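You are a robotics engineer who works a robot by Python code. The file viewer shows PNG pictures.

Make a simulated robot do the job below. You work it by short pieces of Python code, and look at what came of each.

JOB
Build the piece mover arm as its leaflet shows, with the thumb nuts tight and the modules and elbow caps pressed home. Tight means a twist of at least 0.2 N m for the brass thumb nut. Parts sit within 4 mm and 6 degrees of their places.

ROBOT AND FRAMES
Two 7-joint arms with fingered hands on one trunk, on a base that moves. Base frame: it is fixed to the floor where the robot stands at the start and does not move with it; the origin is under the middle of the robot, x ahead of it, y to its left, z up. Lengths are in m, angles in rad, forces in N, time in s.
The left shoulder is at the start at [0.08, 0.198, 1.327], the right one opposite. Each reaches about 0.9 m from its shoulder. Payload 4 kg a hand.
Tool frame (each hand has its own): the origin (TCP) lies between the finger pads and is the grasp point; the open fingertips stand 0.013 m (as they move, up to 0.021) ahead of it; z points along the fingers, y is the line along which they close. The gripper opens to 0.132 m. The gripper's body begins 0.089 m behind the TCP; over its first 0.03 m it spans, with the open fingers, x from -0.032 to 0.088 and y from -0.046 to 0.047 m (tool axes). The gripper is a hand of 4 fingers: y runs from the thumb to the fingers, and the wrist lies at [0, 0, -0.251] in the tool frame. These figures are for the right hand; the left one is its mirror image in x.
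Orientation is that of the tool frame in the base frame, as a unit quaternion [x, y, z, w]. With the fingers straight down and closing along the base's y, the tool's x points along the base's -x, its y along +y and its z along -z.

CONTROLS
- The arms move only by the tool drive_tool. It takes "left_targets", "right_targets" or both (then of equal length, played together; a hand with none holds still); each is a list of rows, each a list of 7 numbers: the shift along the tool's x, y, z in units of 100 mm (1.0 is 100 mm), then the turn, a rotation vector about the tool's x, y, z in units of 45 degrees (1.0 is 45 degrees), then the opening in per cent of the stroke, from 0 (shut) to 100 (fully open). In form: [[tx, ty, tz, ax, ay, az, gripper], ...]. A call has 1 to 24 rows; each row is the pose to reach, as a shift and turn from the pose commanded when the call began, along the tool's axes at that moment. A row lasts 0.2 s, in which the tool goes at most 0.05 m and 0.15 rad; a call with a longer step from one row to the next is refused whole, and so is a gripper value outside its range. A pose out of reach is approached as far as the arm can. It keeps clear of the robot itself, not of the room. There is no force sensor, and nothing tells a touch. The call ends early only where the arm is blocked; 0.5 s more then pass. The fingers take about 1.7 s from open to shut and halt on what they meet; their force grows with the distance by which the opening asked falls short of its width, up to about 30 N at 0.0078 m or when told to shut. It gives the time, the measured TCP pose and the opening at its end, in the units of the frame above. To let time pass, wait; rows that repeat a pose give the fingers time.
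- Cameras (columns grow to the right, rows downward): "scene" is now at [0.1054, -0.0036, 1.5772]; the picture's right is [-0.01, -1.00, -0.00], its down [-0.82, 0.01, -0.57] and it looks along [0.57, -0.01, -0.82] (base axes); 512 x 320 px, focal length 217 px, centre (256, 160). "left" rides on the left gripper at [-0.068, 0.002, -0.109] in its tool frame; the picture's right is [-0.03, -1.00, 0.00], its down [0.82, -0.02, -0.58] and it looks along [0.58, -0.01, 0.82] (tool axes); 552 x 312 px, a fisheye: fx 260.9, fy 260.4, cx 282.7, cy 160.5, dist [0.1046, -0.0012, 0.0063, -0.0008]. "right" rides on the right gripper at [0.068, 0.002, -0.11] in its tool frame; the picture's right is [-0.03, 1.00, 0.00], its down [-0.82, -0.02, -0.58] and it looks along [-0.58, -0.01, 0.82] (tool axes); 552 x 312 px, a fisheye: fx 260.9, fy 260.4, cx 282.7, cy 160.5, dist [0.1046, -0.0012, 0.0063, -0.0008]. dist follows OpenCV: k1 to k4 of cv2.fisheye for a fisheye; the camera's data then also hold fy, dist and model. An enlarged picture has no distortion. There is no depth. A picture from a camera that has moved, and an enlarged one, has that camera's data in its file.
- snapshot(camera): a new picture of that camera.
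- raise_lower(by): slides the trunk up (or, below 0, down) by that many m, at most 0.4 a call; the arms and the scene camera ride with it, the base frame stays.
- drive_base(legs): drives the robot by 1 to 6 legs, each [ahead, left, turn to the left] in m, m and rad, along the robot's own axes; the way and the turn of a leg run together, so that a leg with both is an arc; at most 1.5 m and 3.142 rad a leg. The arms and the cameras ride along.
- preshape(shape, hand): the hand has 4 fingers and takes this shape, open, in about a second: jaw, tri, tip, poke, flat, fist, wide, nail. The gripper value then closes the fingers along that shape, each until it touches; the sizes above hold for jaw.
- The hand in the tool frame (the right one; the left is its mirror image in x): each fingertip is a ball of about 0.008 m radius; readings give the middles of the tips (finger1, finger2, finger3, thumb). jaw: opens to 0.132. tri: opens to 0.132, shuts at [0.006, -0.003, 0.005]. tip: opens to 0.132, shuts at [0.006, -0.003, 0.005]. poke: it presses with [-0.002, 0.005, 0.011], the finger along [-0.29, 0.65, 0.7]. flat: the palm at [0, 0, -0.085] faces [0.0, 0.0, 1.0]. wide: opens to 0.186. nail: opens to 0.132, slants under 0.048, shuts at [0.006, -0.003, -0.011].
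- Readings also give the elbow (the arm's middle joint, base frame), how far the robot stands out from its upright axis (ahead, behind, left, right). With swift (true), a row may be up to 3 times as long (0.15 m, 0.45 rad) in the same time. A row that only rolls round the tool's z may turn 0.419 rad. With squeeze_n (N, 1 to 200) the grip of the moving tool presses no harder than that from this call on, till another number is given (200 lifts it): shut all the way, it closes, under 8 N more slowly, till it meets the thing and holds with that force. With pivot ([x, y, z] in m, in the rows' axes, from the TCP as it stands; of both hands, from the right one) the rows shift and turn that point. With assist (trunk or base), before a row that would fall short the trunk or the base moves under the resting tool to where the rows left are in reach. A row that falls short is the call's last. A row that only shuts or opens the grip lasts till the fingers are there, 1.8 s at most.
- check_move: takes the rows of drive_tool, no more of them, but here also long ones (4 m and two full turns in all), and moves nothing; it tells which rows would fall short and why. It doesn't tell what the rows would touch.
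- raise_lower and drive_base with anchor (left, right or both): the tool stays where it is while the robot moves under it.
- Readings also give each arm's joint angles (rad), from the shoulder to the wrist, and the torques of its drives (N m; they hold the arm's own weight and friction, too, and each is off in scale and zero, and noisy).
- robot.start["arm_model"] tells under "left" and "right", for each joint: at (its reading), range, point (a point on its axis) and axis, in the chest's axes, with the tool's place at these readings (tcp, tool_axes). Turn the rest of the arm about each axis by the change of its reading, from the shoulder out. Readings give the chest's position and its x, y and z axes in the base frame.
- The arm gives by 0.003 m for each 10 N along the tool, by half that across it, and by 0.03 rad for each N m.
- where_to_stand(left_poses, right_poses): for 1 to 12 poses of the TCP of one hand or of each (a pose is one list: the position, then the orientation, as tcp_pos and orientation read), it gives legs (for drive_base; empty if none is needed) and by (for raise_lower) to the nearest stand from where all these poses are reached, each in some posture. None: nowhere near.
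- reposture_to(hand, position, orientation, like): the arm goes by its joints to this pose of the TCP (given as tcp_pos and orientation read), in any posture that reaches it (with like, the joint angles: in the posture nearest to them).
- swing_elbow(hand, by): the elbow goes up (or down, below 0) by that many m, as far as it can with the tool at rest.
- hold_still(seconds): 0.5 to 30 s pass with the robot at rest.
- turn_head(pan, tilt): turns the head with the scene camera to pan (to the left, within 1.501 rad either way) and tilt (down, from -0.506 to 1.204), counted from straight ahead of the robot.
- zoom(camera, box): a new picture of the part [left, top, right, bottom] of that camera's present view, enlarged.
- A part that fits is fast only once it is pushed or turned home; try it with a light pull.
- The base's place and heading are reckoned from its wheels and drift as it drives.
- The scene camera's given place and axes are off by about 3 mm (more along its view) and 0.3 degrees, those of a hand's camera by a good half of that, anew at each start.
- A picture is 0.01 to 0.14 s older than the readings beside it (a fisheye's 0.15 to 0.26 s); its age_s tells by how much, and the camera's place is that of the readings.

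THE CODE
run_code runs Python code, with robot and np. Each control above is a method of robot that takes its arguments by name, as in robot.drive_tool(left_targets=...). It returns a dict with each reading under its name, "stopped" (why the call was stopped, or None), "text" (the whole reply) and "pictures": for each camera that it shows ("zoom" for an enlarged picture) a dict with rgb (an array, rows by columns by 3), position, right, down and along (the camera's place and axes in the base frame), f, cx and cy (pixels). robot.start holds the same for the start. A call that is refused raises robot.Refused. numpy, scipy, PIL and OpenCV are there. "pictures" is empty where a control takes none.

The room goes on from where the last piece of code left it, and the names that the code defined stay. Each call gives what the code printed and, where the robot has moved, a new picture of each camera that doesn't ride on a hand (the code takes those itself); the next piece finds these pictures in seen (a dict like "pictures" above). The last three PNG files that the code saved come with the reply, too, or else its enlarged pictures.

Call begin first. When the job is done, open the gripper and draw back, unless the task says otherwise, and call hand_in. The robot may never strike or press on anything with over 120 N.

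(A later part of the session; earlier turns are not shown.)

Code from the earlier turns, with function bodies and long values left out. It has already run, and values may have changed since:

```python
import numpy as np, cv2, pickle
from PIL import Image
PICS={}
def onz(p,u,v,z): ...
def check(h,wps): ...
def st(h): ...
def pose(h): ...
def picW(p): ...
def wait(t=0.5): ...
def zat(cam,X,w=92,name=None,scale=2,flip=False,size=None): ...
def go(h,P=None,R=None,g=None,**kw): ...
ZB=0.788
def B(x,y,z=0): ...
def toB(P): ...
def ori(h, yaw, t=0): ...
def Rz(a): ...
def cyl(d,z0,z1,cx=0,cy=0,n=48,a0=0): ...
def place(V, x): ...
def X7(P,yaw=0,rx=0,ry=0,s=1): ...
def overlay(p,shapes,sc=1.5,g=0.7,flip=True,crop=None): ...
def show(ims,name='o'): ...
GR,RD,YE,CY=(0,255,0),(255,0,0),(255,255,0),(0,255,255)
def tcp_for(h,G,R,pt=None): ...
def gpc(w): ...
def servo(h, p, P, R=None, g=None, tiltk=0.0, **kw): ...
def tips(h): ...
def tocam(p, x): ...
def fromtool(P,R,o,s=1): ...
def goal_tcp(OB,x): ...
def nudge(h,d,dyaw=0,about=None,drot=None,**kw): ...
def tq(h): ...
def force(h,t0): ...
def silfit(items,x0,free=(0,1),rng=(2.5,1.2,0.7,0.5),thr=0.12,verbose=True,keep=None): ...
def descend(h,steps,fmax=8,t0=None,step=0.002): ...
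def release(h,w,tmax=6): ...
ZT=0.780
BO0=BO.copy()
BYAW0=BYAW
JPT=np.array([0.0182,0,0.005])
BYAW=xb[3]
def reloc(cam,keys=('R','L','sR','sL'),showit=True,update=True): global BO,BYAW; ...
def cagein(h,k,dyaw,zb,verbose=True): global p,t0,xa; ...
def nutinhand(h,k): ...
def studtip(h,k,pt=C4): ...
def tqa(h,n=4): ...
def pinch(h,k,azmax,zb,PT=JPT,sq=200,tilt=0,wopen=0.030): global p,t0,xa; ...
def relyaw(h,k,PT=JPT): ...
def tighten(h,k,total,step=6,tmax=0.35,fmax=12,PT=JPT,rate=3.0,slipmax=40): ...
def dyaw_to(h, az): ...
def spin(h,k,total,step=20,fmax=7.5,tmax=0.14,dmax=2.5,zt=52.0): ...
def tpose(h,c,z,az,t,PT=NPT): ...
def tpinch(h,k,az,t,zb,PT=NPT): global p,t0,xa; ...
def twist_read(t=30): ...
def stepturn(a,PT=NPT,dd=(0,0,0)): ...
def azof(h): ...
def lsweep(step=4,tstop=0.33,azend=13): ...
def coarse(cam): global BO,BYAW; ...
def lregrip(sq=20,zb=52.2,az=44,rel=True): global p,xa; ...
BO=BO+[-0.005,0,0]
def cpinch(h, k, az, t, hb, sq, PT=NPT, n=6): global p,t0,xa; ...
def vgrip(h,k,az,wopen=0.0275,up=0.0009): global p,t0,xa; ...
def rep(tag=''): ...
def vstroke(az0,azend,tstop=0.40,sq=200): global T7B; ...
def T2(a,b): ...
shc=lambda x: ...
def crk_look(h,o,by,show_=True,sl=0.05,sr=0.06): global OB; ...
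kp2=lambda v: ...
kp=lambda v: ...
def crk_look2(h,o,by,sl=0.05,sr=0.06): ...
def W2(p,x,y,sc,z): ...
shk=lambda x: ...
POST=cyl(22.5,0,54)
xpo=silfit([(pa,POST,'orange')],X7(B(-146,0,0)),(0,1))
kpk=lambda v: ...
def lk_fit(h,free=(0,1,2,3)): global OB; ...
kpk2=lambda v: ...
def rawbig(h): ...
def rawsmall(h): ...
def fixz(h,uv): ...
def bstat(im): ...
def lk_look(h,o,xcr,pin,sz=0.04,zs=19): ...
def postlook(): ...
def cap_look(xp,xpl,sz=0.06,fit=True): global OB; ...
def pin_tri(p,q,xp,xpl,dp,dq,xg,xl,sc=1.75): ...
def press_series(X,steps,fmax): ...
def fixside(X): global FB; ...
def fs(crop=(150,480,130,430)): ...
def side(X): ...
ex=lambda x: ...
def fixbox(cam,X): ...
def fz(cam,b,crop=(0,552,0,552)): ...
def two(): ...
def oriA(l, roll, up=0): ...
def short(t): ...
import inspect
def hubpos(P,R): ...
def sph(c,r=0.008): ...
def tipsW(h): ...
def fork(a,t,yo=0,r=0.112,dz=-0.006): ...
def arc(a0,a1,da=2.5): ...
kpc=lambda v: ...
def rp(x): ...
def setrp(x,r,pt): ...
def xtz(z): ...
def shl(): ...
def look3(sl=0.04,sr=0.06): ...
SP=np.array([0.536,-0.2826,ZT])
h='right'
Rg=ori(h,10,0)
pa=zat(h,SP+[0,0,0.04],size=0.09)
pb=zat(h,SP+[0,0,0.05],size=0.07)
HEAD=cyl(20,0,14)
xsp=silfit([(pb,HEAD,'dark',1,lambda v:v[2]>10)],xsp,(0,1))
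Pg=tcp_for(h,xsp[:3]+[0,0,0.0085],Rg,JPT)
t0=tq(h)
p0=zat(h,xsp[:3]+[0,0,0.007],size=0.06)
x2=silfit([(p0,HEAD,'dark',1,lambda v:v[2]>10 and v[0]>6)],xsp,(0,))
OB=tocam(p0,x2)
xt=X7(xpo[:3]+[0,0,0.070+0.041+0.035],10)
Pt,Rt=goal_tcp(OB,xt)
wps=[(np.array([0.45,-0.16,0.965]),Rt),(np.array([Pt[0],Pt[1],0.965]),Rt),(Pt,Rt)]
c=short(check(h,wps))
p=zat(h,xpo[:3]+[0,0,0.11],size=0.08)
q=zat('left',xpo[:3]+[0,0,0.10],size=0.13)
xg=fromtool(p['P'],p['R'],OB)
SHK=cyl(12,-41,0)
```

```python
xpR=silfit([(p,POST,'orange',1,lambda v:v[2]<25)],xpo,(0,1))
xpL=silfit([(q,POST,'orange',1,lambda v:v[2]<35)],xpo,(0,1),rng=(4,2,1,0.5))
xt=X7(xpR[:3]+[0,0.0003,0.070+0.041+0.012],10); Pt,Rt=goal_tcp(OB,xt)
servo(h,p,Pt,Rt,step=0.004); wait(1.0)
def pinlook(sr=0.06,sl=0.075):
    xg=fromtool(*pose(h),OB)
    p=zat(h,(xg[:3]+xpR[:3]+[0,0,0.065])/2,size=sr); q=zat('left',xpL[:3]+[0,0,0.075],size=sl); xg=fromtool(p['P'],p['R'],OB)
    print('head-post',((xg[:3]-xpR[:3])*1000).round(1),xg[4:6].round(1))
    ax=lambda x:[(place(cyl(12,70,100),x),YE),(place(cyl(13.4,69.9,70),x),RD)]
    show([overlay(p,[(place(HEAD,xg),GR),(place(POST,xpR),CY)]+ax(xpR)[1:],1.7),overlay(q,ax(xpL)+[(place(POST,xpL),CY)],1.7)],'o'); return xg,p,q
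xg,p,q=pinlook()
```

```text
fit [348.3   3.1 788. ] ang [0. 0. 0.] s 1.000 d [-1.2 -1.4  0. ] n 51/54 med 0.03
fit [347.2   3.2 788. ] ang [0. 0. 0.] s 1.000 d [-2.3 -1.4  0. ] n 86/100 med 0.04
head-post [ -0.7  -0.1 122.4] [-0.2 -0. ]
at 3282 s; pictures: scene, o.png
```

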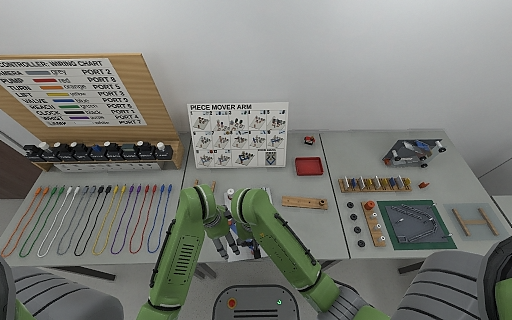

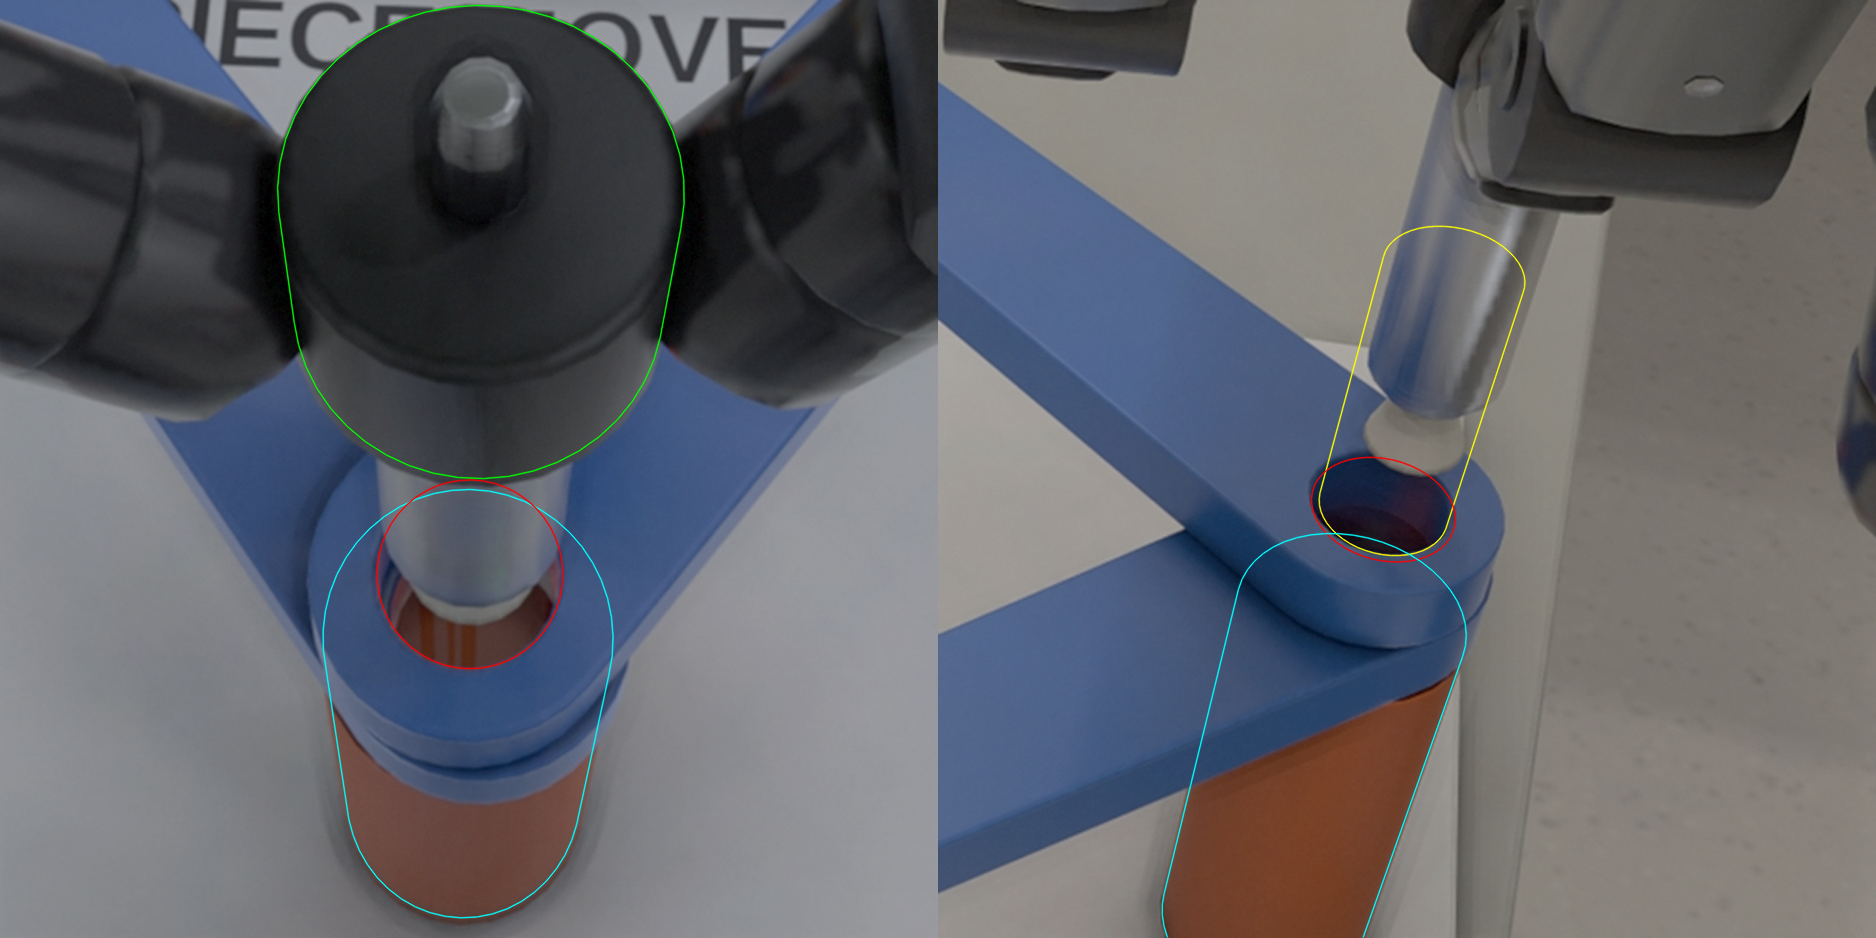

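```python
nudge(h,[0.0009,0.0003,0],step=0.002); wait(); t0=tq(h)
descend(h,[-0.006,-0.004,-0.003,-0.003,-0.003,-0.003],fmax=2.5,t0=t0)
xg,p,q=pinlook()
```

```text
z 129.9 lag [ 1.2  0.1 -1. ] F [ 0.2  0.1 -0.6]
z 125.2 lag [ 1.  -1.  -1.7] F [ 0.2  0.3 -0.6]
z 122.4 lag [-0.2  1.1 -1.5] F [ 0.2  0.3 -0.7]
z 120.4 lag [ 1.5 -0.1 -0.5] F [ 0.6  0.8 -1.5]
z 116.2 lag [ 1.7 -0.8 -1.7] F [ 0.4  0.4 -0.9]
z 112.9 lag [ 0.6  0.1 -2. ] F [ 0.1  0.2 -0.6]
head-post [ 0.3  0.6 99.9] [-0.1 -0. ]
at 3290 s; pictures: scene, o.png
```

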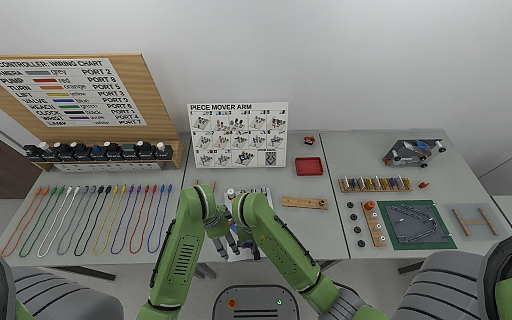

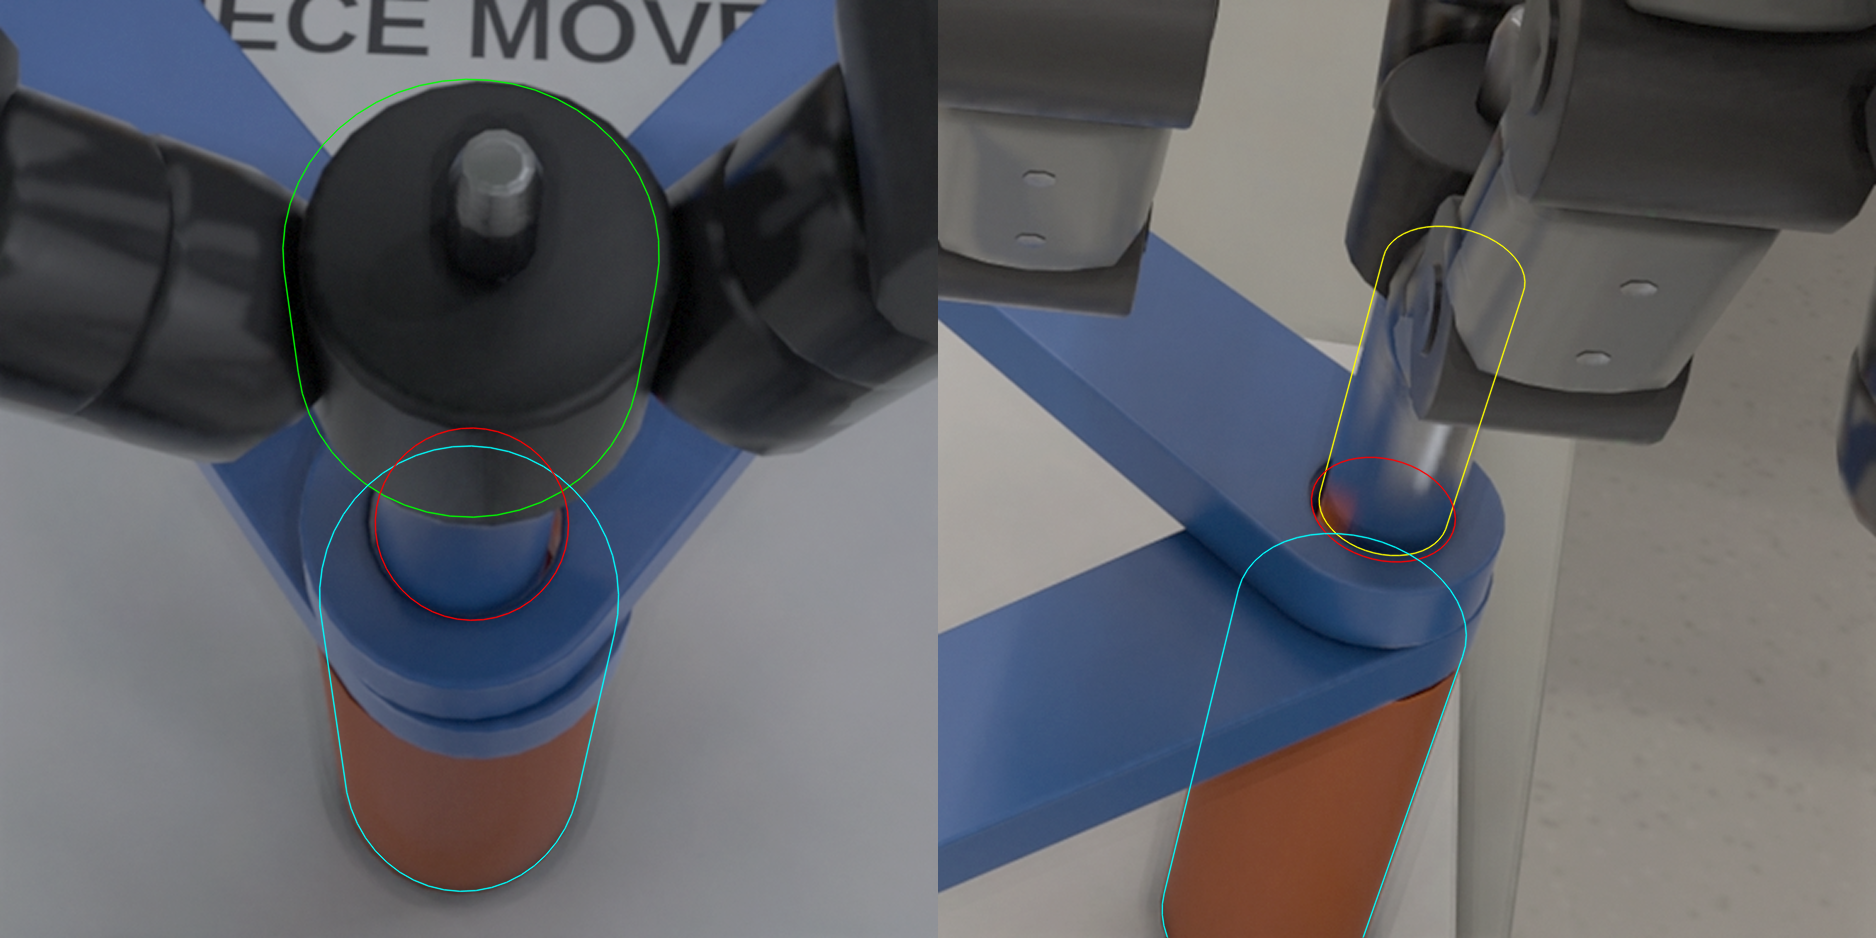

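```python
nudge(h,[0.0,-0.0003,0],step=0.002)
descend(h,[-0.003,-0.003,-0.003,-0.003,-0.004,-0.004,-0.004,-0.003],fmax=3,t0=t0)
xg,p,q=pinlook(); print(tips(h))
```

```text
z 111.4 lag [ 1.5  1.6 -0.5] F [ 0.2  0.5 -0.8]
z 108.0 lag [ 0.8  0.  -0.9] F [ 0.1  0.  -0.7]
z 104.7 lag [ 1.   0.2 -1.2] F [ 0.2  0.2 -0.7]
z 102.8 lag [-0.6  0.3 -0.1] F [ 0.1  0.2 -0.5]
z 96.6 lag [ 1.2 -0.5 -2.3] F [ 0.1  0.1 -0.3]
z 95.3 lag [ 0.6 -0.2  0.4] F [ 0.3  0.3 -0.8]
z 88.9 lag [ 1.4  0.9 -2. ] F [ 0.2  0.5 -0.7]
z 86.3 lag [ 0.8 -0.6 -1.6] F [-0.   0.1 -0.9]
head-post [ 0.2  0.2 73.6] [-0.1 -0. ]
[[18.1, 16.0, 5.4], [-18.1, 6.2, 3.8], [-18.2, -5.0, 4.1], [18.3, -14.8, 5.0]]
at 3301 s; pictures: scene, o.png
```

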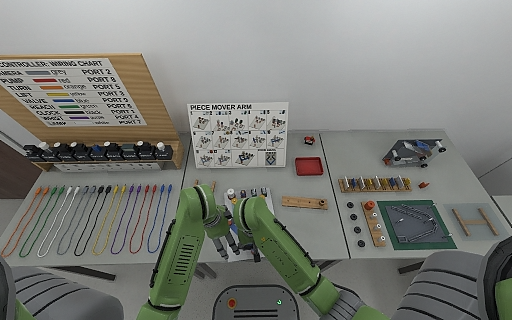

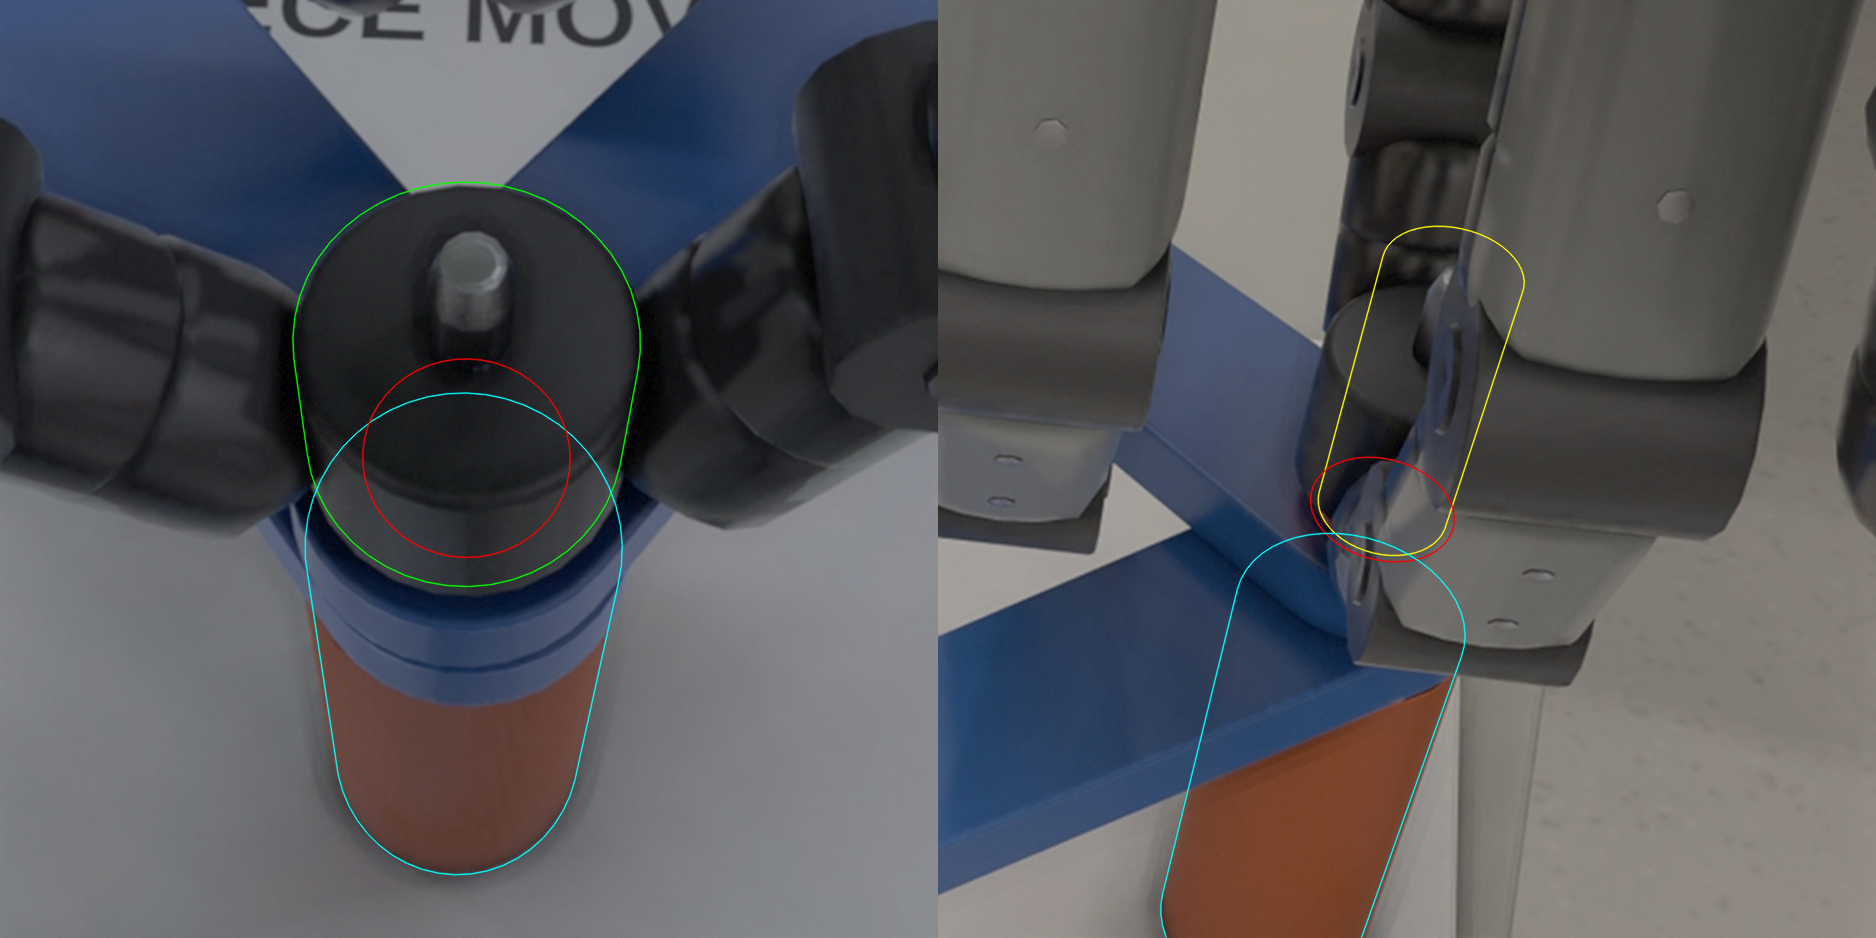

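```python
descend(h,[-0.001,-0.001,-0.001,-0.001,-0.001],fmax=2.5,t0=t0)
print(tips(h))
release(h,0.034)
nudge(h,[0,0,0.012],step=0.003); nudge(h,[0,0,0.03],step=0.008); wait()
go(h,g=gpc(0.06)); wait()
p=zat(h,xpR[:3]+[0,0,0.06],size=0.07); q=zat('left',xpL[:3]+[0,0,0.065],size=0.075)
xh=X7(xpR[:3]+[0,0,0.070],10); xhl=X7(xpL[:3]+[0,0,0.070],10)
show([overlay(p,[(place(HEAD,xh),GR)],1.7),overlay(q,[(place(HEAD,xhl),GR)],1.7)],'o')
```

```text
z 86.1 lag [ 1.1  0.7 -0.8] F [ 0.   0.  -0.5]
z 85.6 lag [ 0.9  0.2 -0.3] F [-0.1 -0.3 -2.8]
[[18.1, 16.0, 5.4], [-18.1, 6.2, 3.8], [-18.2, -5.0, 4.1], [18.3, -14.8, 5.0]]
released after 0 [[17.4, 24.2, 5.0], [-17.9, 25.2, 4.8], [-18.1, -26.4, 6.2], [18.0, -23.9, 5.5]]
at 3309 s; pictures: scene, o.png
```

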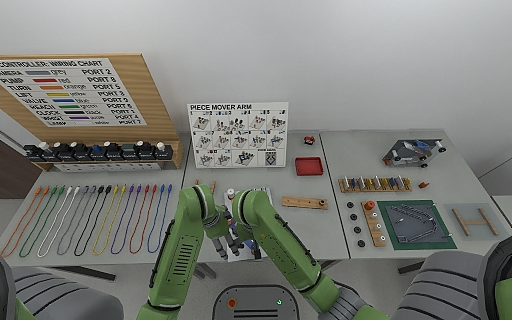

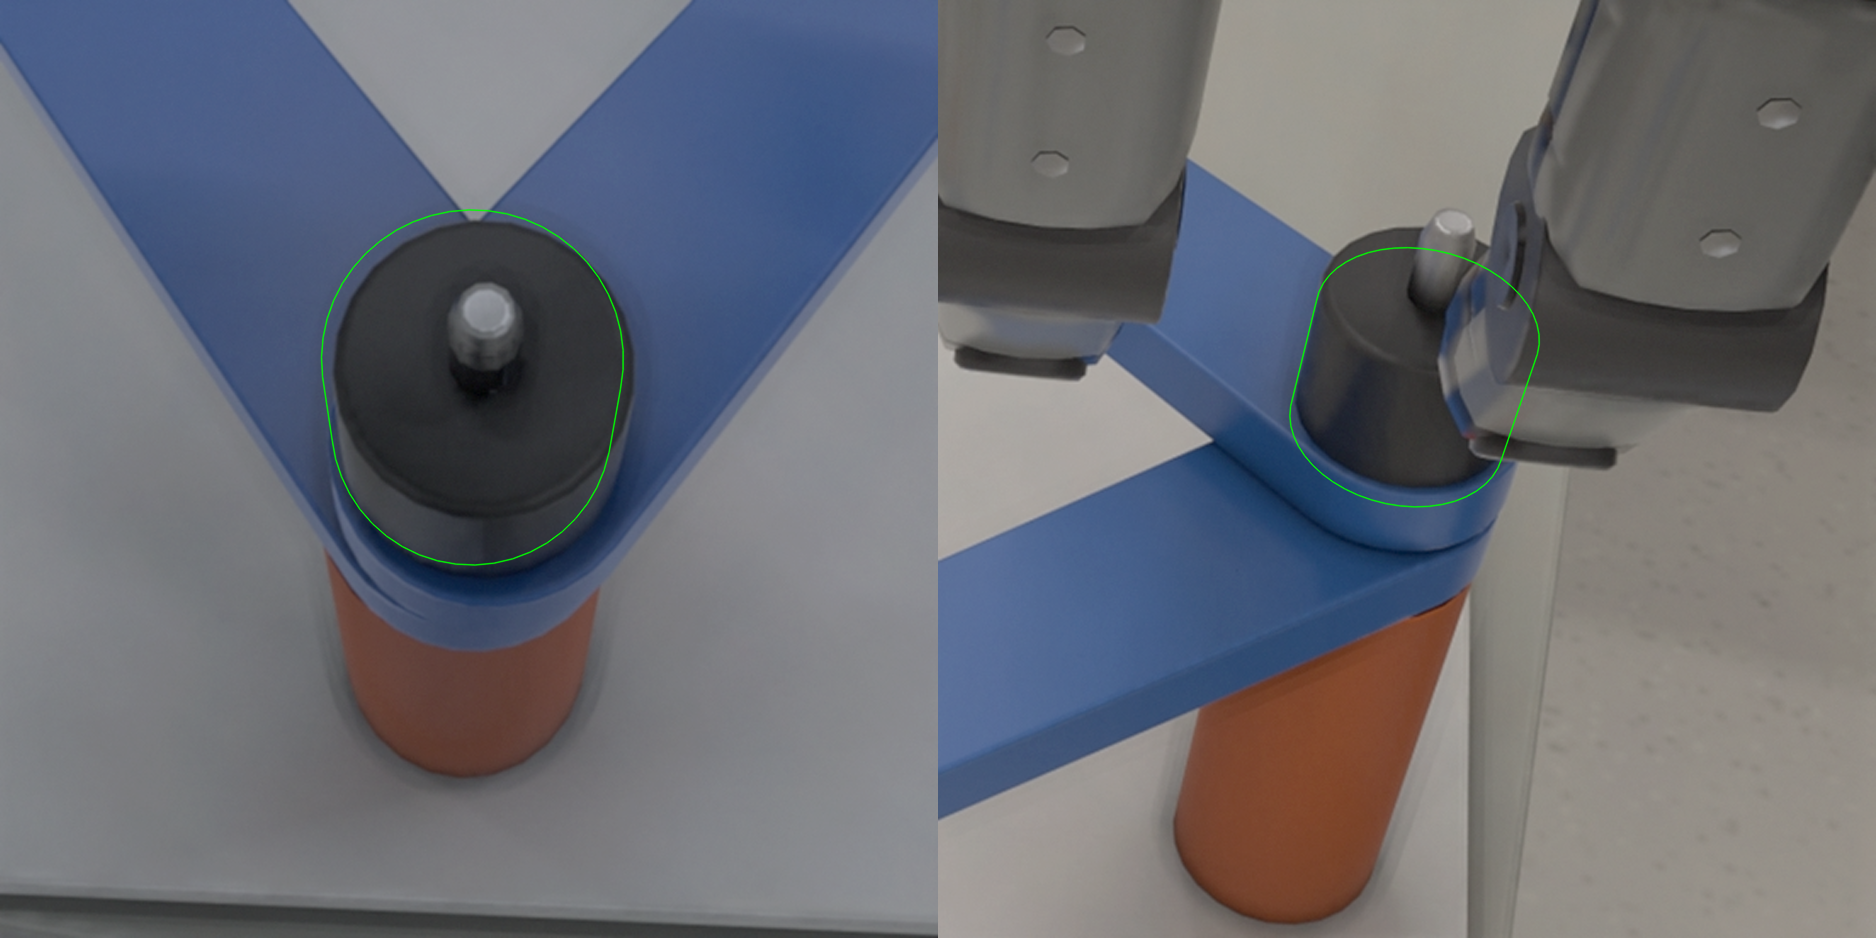

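```python
nudge(h,[0,0,0.03],step=0.015,g=100)
cands=[([0.38,-0.16,0.865],80,25),([0.40,-0.17,0.865],95,25),([0.42,-0.18,0.86],95,20),([0.42,-0.18,0.86],95,10)]
for P,yw,t in cands:
    wps=[(np.array([0.40,-0.12,0.96]),ori(h,50,5)),(np.array(P)+[0,0,0.07],ori(h,yw,t)),(np.array(P),ori(h,yw,t))]
    c=short(check(h,wps)); print(P,yw,t,c)
    if c=='OK': break
if c=='OK':
    for w in wps: go(h,*w,step=0.015,astep=0.08)
wait(); st(h)
p=zat(h,xpR[:3]+[0,0,0.06],size=0.07); q=zat(h,B(-30,-30,50),size=0.16)
show([overlay(p,[],1.7),overlay(q,[],1.7)],'o')
a=zat('scene',B(-20,0,40),size=0.30); Image.fromarray(overlay(a,[],3,flip=False)).save('s.png')
```

```text
[0.38, -0.16, 0.865] 80 25 row 2 (row 2: the arm would meet the robot's body; short by 0.018 m and 0.209 rad; another post
[0.4, -0.17, 0.865] 95 25 OK
right t=3317.7 [ 0.4    -0.1705  0.8635] z [-0.0346  0.4183 -0.9076] yaw 95.0 w 0.1319 q [ 0.291 -0.562  0.726  1.525  2.704  2.32  -1.15 ]
at 3318 s; pictures: scene, o.png, s.png
```

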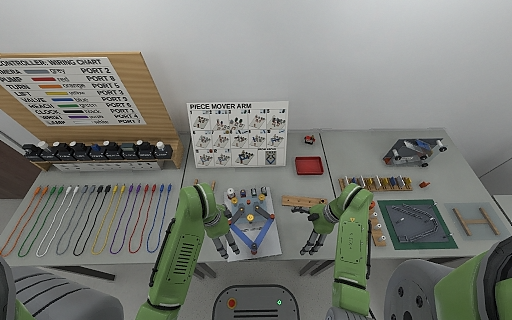

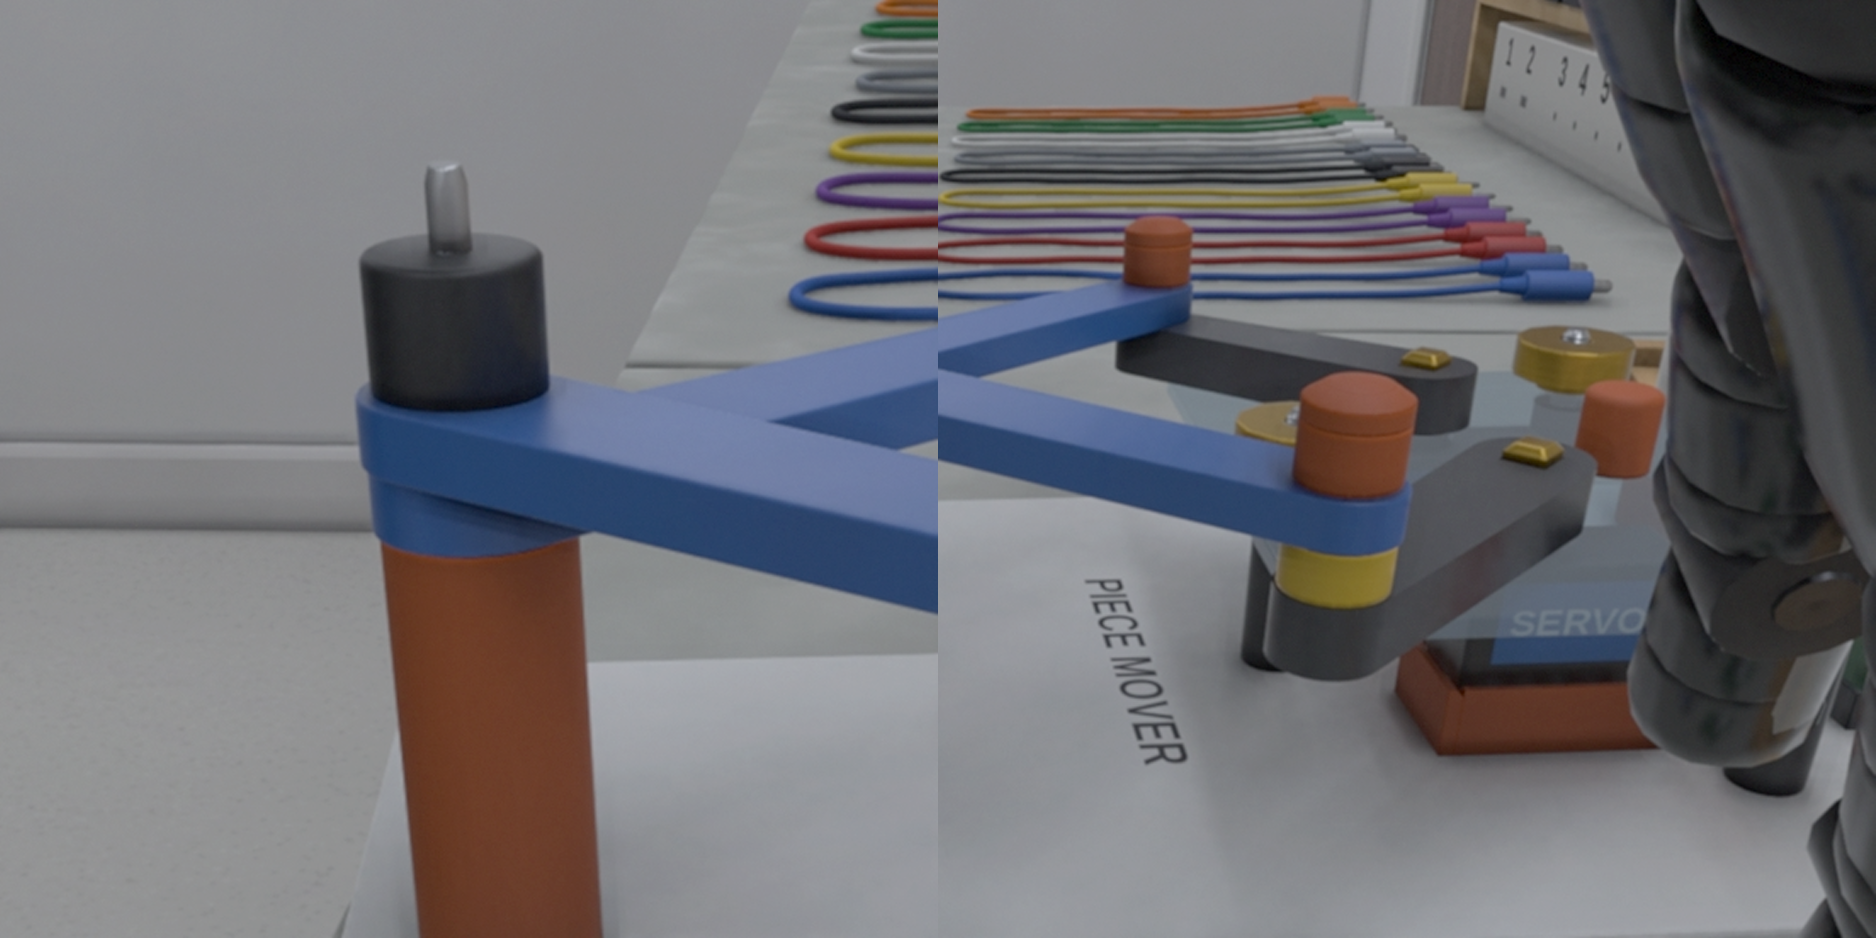

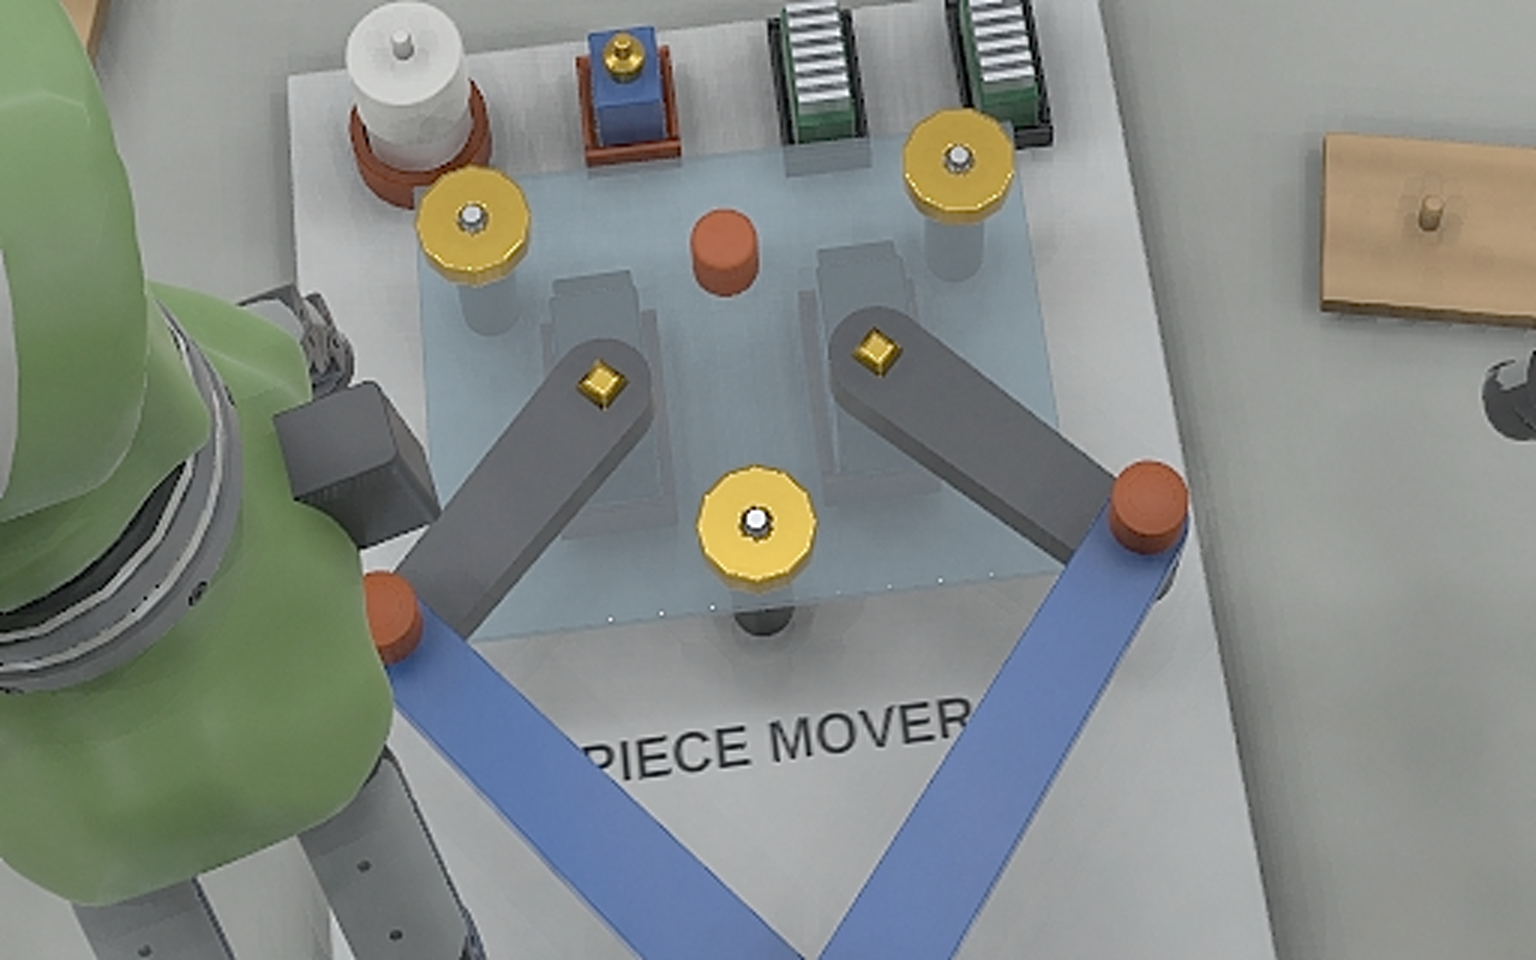

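```python
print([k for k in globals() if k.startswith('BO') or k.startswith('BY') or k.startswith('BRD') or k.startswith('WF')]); print(list(PICS)[:60])
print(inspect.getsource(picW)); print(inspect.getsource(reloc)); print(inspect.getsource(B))
r=robot.zoom(camera='scene',box=[186,100,292,168]); Image.fromarray(cv2.resize(np.asarray(r['pictures']['zoom']['rgb']),None,fx=3,fy=3,interpolation=cv2.INTER_CUBIC)).save('leaf.png')
s0=robot.start['pictures']['scene']; Image.fromarray(cv2.resize(np.asarray(s0['rgb']),None,fx=3,fy=3,interpolation=cv2.INTER_CUBIC)).save('s0.png')
a=zat('scene',B(-60,0,0),size=0.5); Image.fromarray(overlay(a,[],3,flip=False)).save('s.png')
```

```text
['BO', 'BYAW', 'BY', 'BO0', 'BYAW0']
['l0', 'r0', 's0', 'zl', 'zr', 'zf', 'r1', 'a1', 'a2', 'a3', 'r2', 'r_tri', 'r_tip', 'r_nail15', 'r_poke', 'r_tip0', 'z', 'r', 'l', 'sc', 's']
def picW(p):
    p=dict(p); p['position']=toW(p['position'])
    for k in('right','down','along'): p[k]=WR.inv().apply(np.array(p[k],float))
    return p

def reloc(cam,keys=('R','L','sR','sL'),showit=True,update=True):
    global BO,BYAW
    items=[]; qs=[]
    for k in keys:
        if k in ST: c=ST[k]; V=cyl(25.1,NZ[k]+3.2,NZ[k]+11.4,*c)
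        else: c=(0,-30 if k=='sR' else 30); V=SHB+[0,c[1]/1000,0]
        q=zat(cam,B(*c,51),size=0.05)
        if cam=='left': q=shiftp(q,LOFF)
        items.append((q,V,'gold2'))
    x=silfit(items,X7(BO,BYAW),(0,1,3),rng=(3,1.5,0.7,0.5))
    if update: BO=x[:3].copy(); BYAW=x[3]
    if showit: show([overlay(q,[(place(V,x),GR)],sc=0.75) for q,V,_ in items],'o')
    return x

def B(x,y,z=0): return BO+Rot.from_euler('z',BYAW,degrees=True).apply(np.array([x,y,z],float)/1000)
at 3318 s; pictures: leaf.png, s0.png, s.png
```

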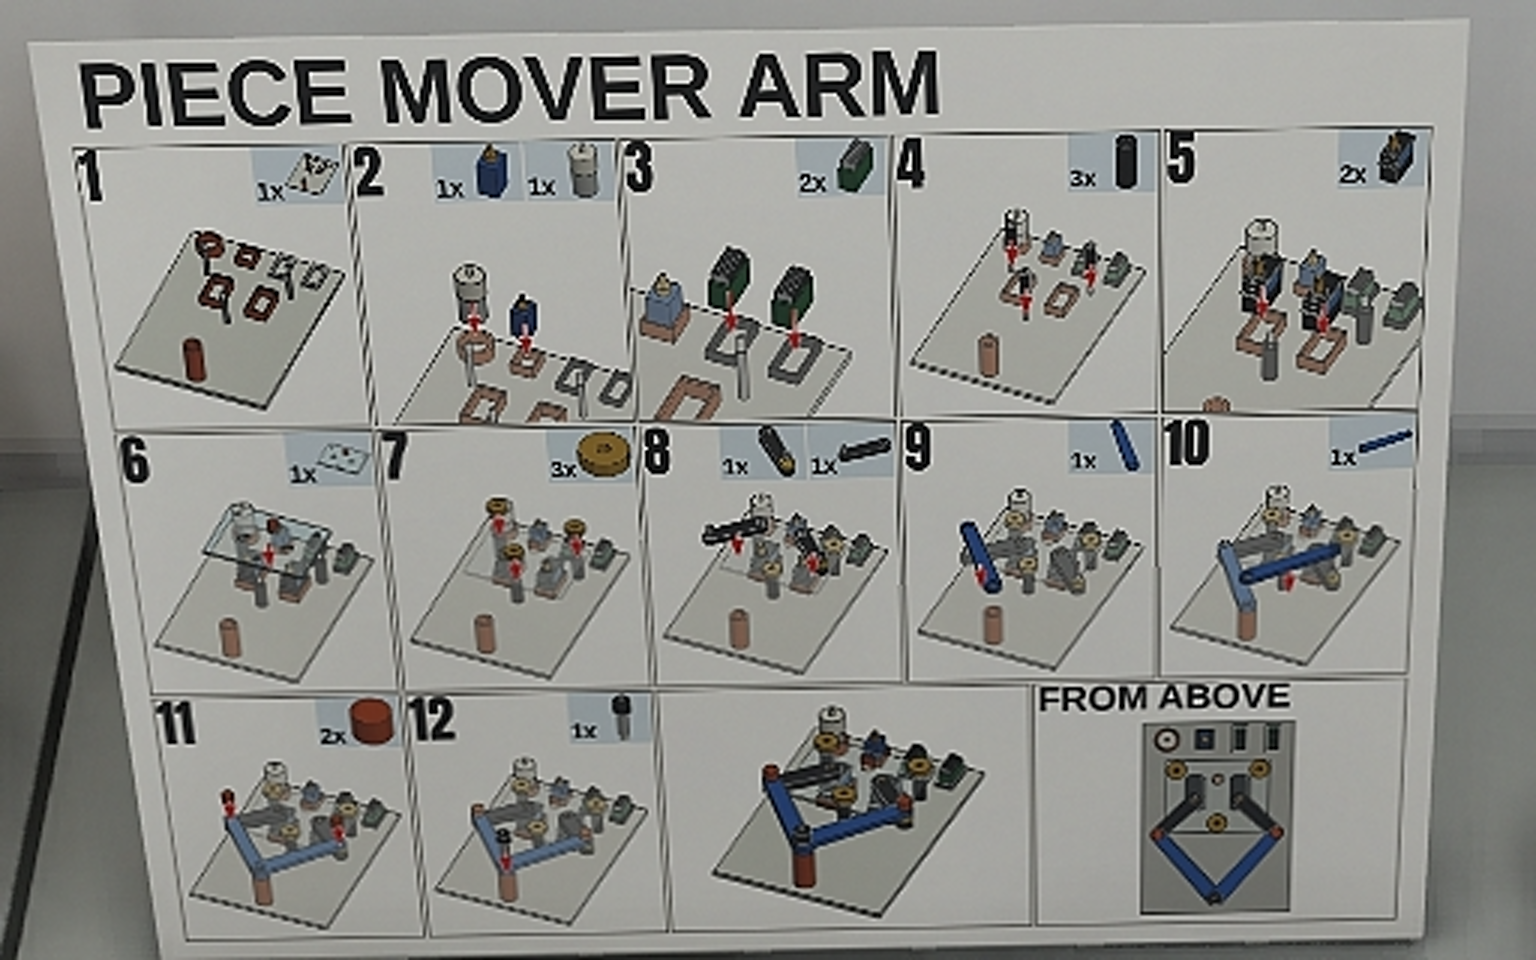

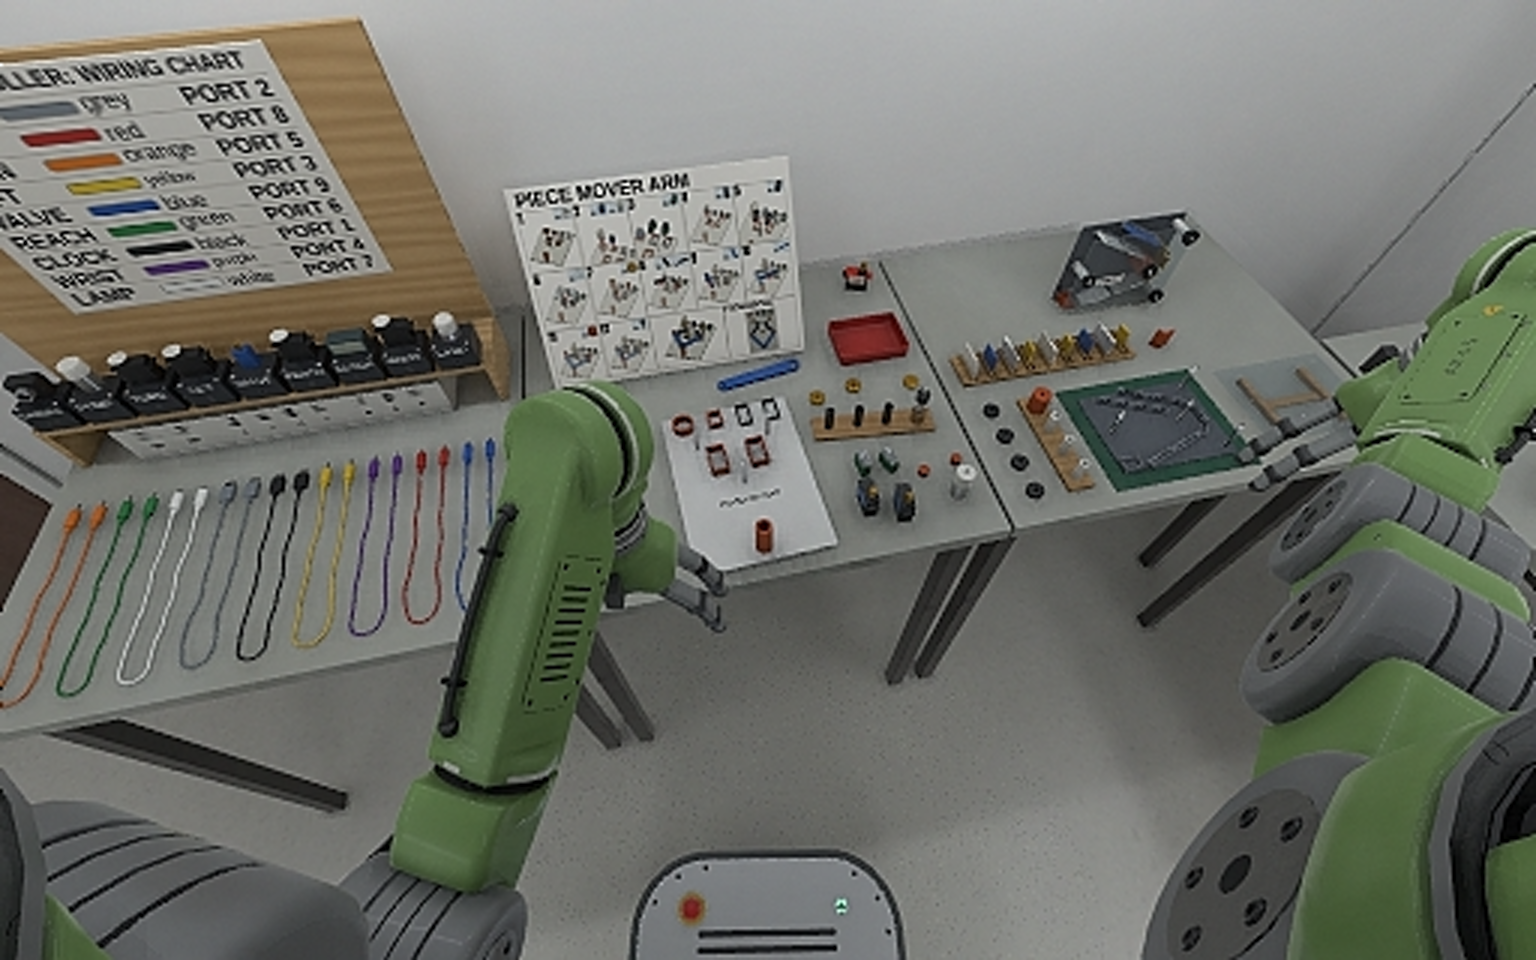

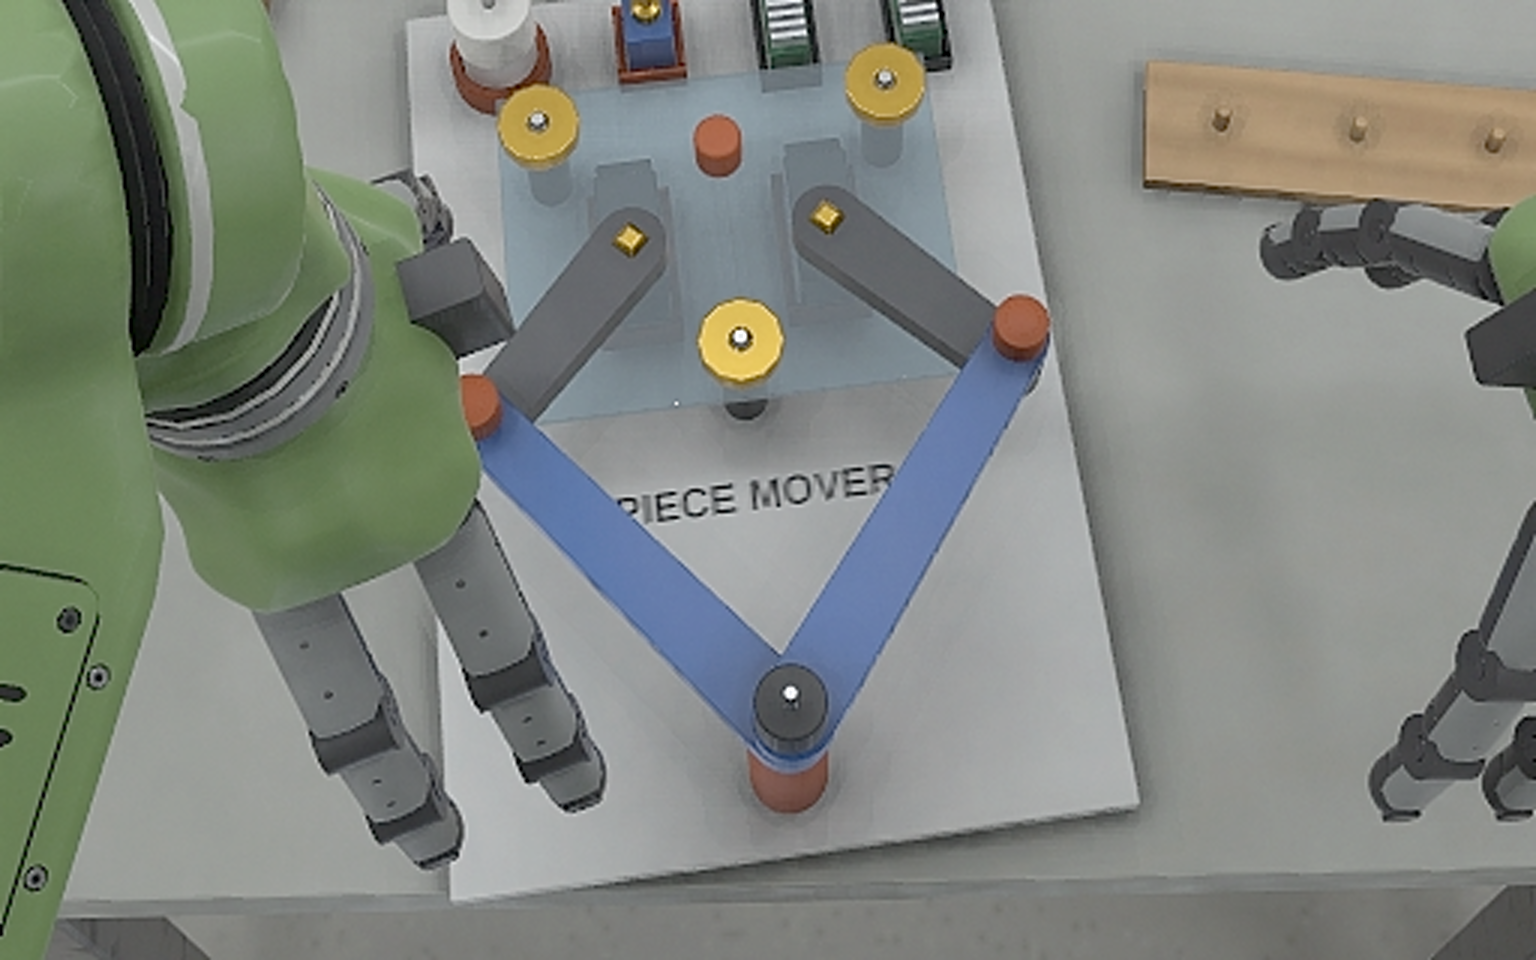

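```python
print(BO0,BYAW0,BO,BYAW)
cs=[W2(a,*( (lambda x,y:(x,y))(x,y)),3,ZB) for x,y in []]
def sp(x,y): return onz(a,x/3,y/3,ZB)
for n,(x,y) in dict(FL=(452,899),FR=(1139,803),BL=(407,19)).items():
    X=sp(x,y); print(n,(X*1000).round(1),np.round(toB(X),1))
for x,y in [(200,899),(1400,872)]: print('table edge',(onz(a,x/3,y/3,ZT)*1000).round(1))
def B0(x,y,z=0): return BO0+Rz(BYAW0).apply(np.array([x,y,z],float)/1000)
for c in [(-165,95),(-165,-95),(100,95),(100,-95),(-30,0)]: print(c,((B0(*c)-B(*c))*1000).round(1))
```

```text
[0.5102 0.0067 0.788 ] 2.6 [0.494  0.0194 0.788 ] 6.57797085202491
FL [316.1 102.1 788. ] [-167.3  102.6    0. ]
FR [338.7 -96.3 788. ] [-167.5  -97.2    0. ]
BL [594.8 134.2 788. ] [113.3 102.5   0. ]
table edge [318.6 175.8 780. ]
table edge [ 320.5 -171.3  780. ]
(-165, 95) [21.8 -0.7  0. ]
(-165, -95) [ 8.7 -1.8  0. ]
(100, 95) [ 23.3 -19.1   0. ]
(100, -95) [ 10.1 -20.1   0. ]
(-30, 0) [ 16.  -10.6   0. ]
at 3318 s; pictures: none, as the robot has not moved
```

```python
h='left'
E=B(-167.4,82,0); E[2]=ZT+0.0108; FP=np.array([0.018,0,0.005])
for yw,t in [(0,0),(0,-10),(-20,0),(-20,-10),(0,-18)]:
    Rg=ori(h,yw,t); P0=tcp_for(h,E+[-0.016,0,0],Rg,FP); P1=P0+[0.03,0,0]
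    print(yw,t,P0.round(3),short(check(h,[(np.array([0.36,0.14,0.95]),ori(h,-40,0)),(P0+[0,0.0,0.13],Rg),(P0+[0,0,0.06],Rg),(P0,Rg),(P1,Rg),(P1+[-0.008,0,0.1],Rg)])))
print(Rg.apply(FP))
```

```text
0 0 [0.284 0.082 0.796] OK
0 -10 [0.285 0.082 0.799] OK
-20 0 [0.285 0.088 0.796] OK
-20 -10 [0.286 0.087 0.799] OK
0 -18 [0.287 0.082 0.801] OK
[ 0.0156 -0.     -0.0103]
at 3318 s; pictures: scene
```

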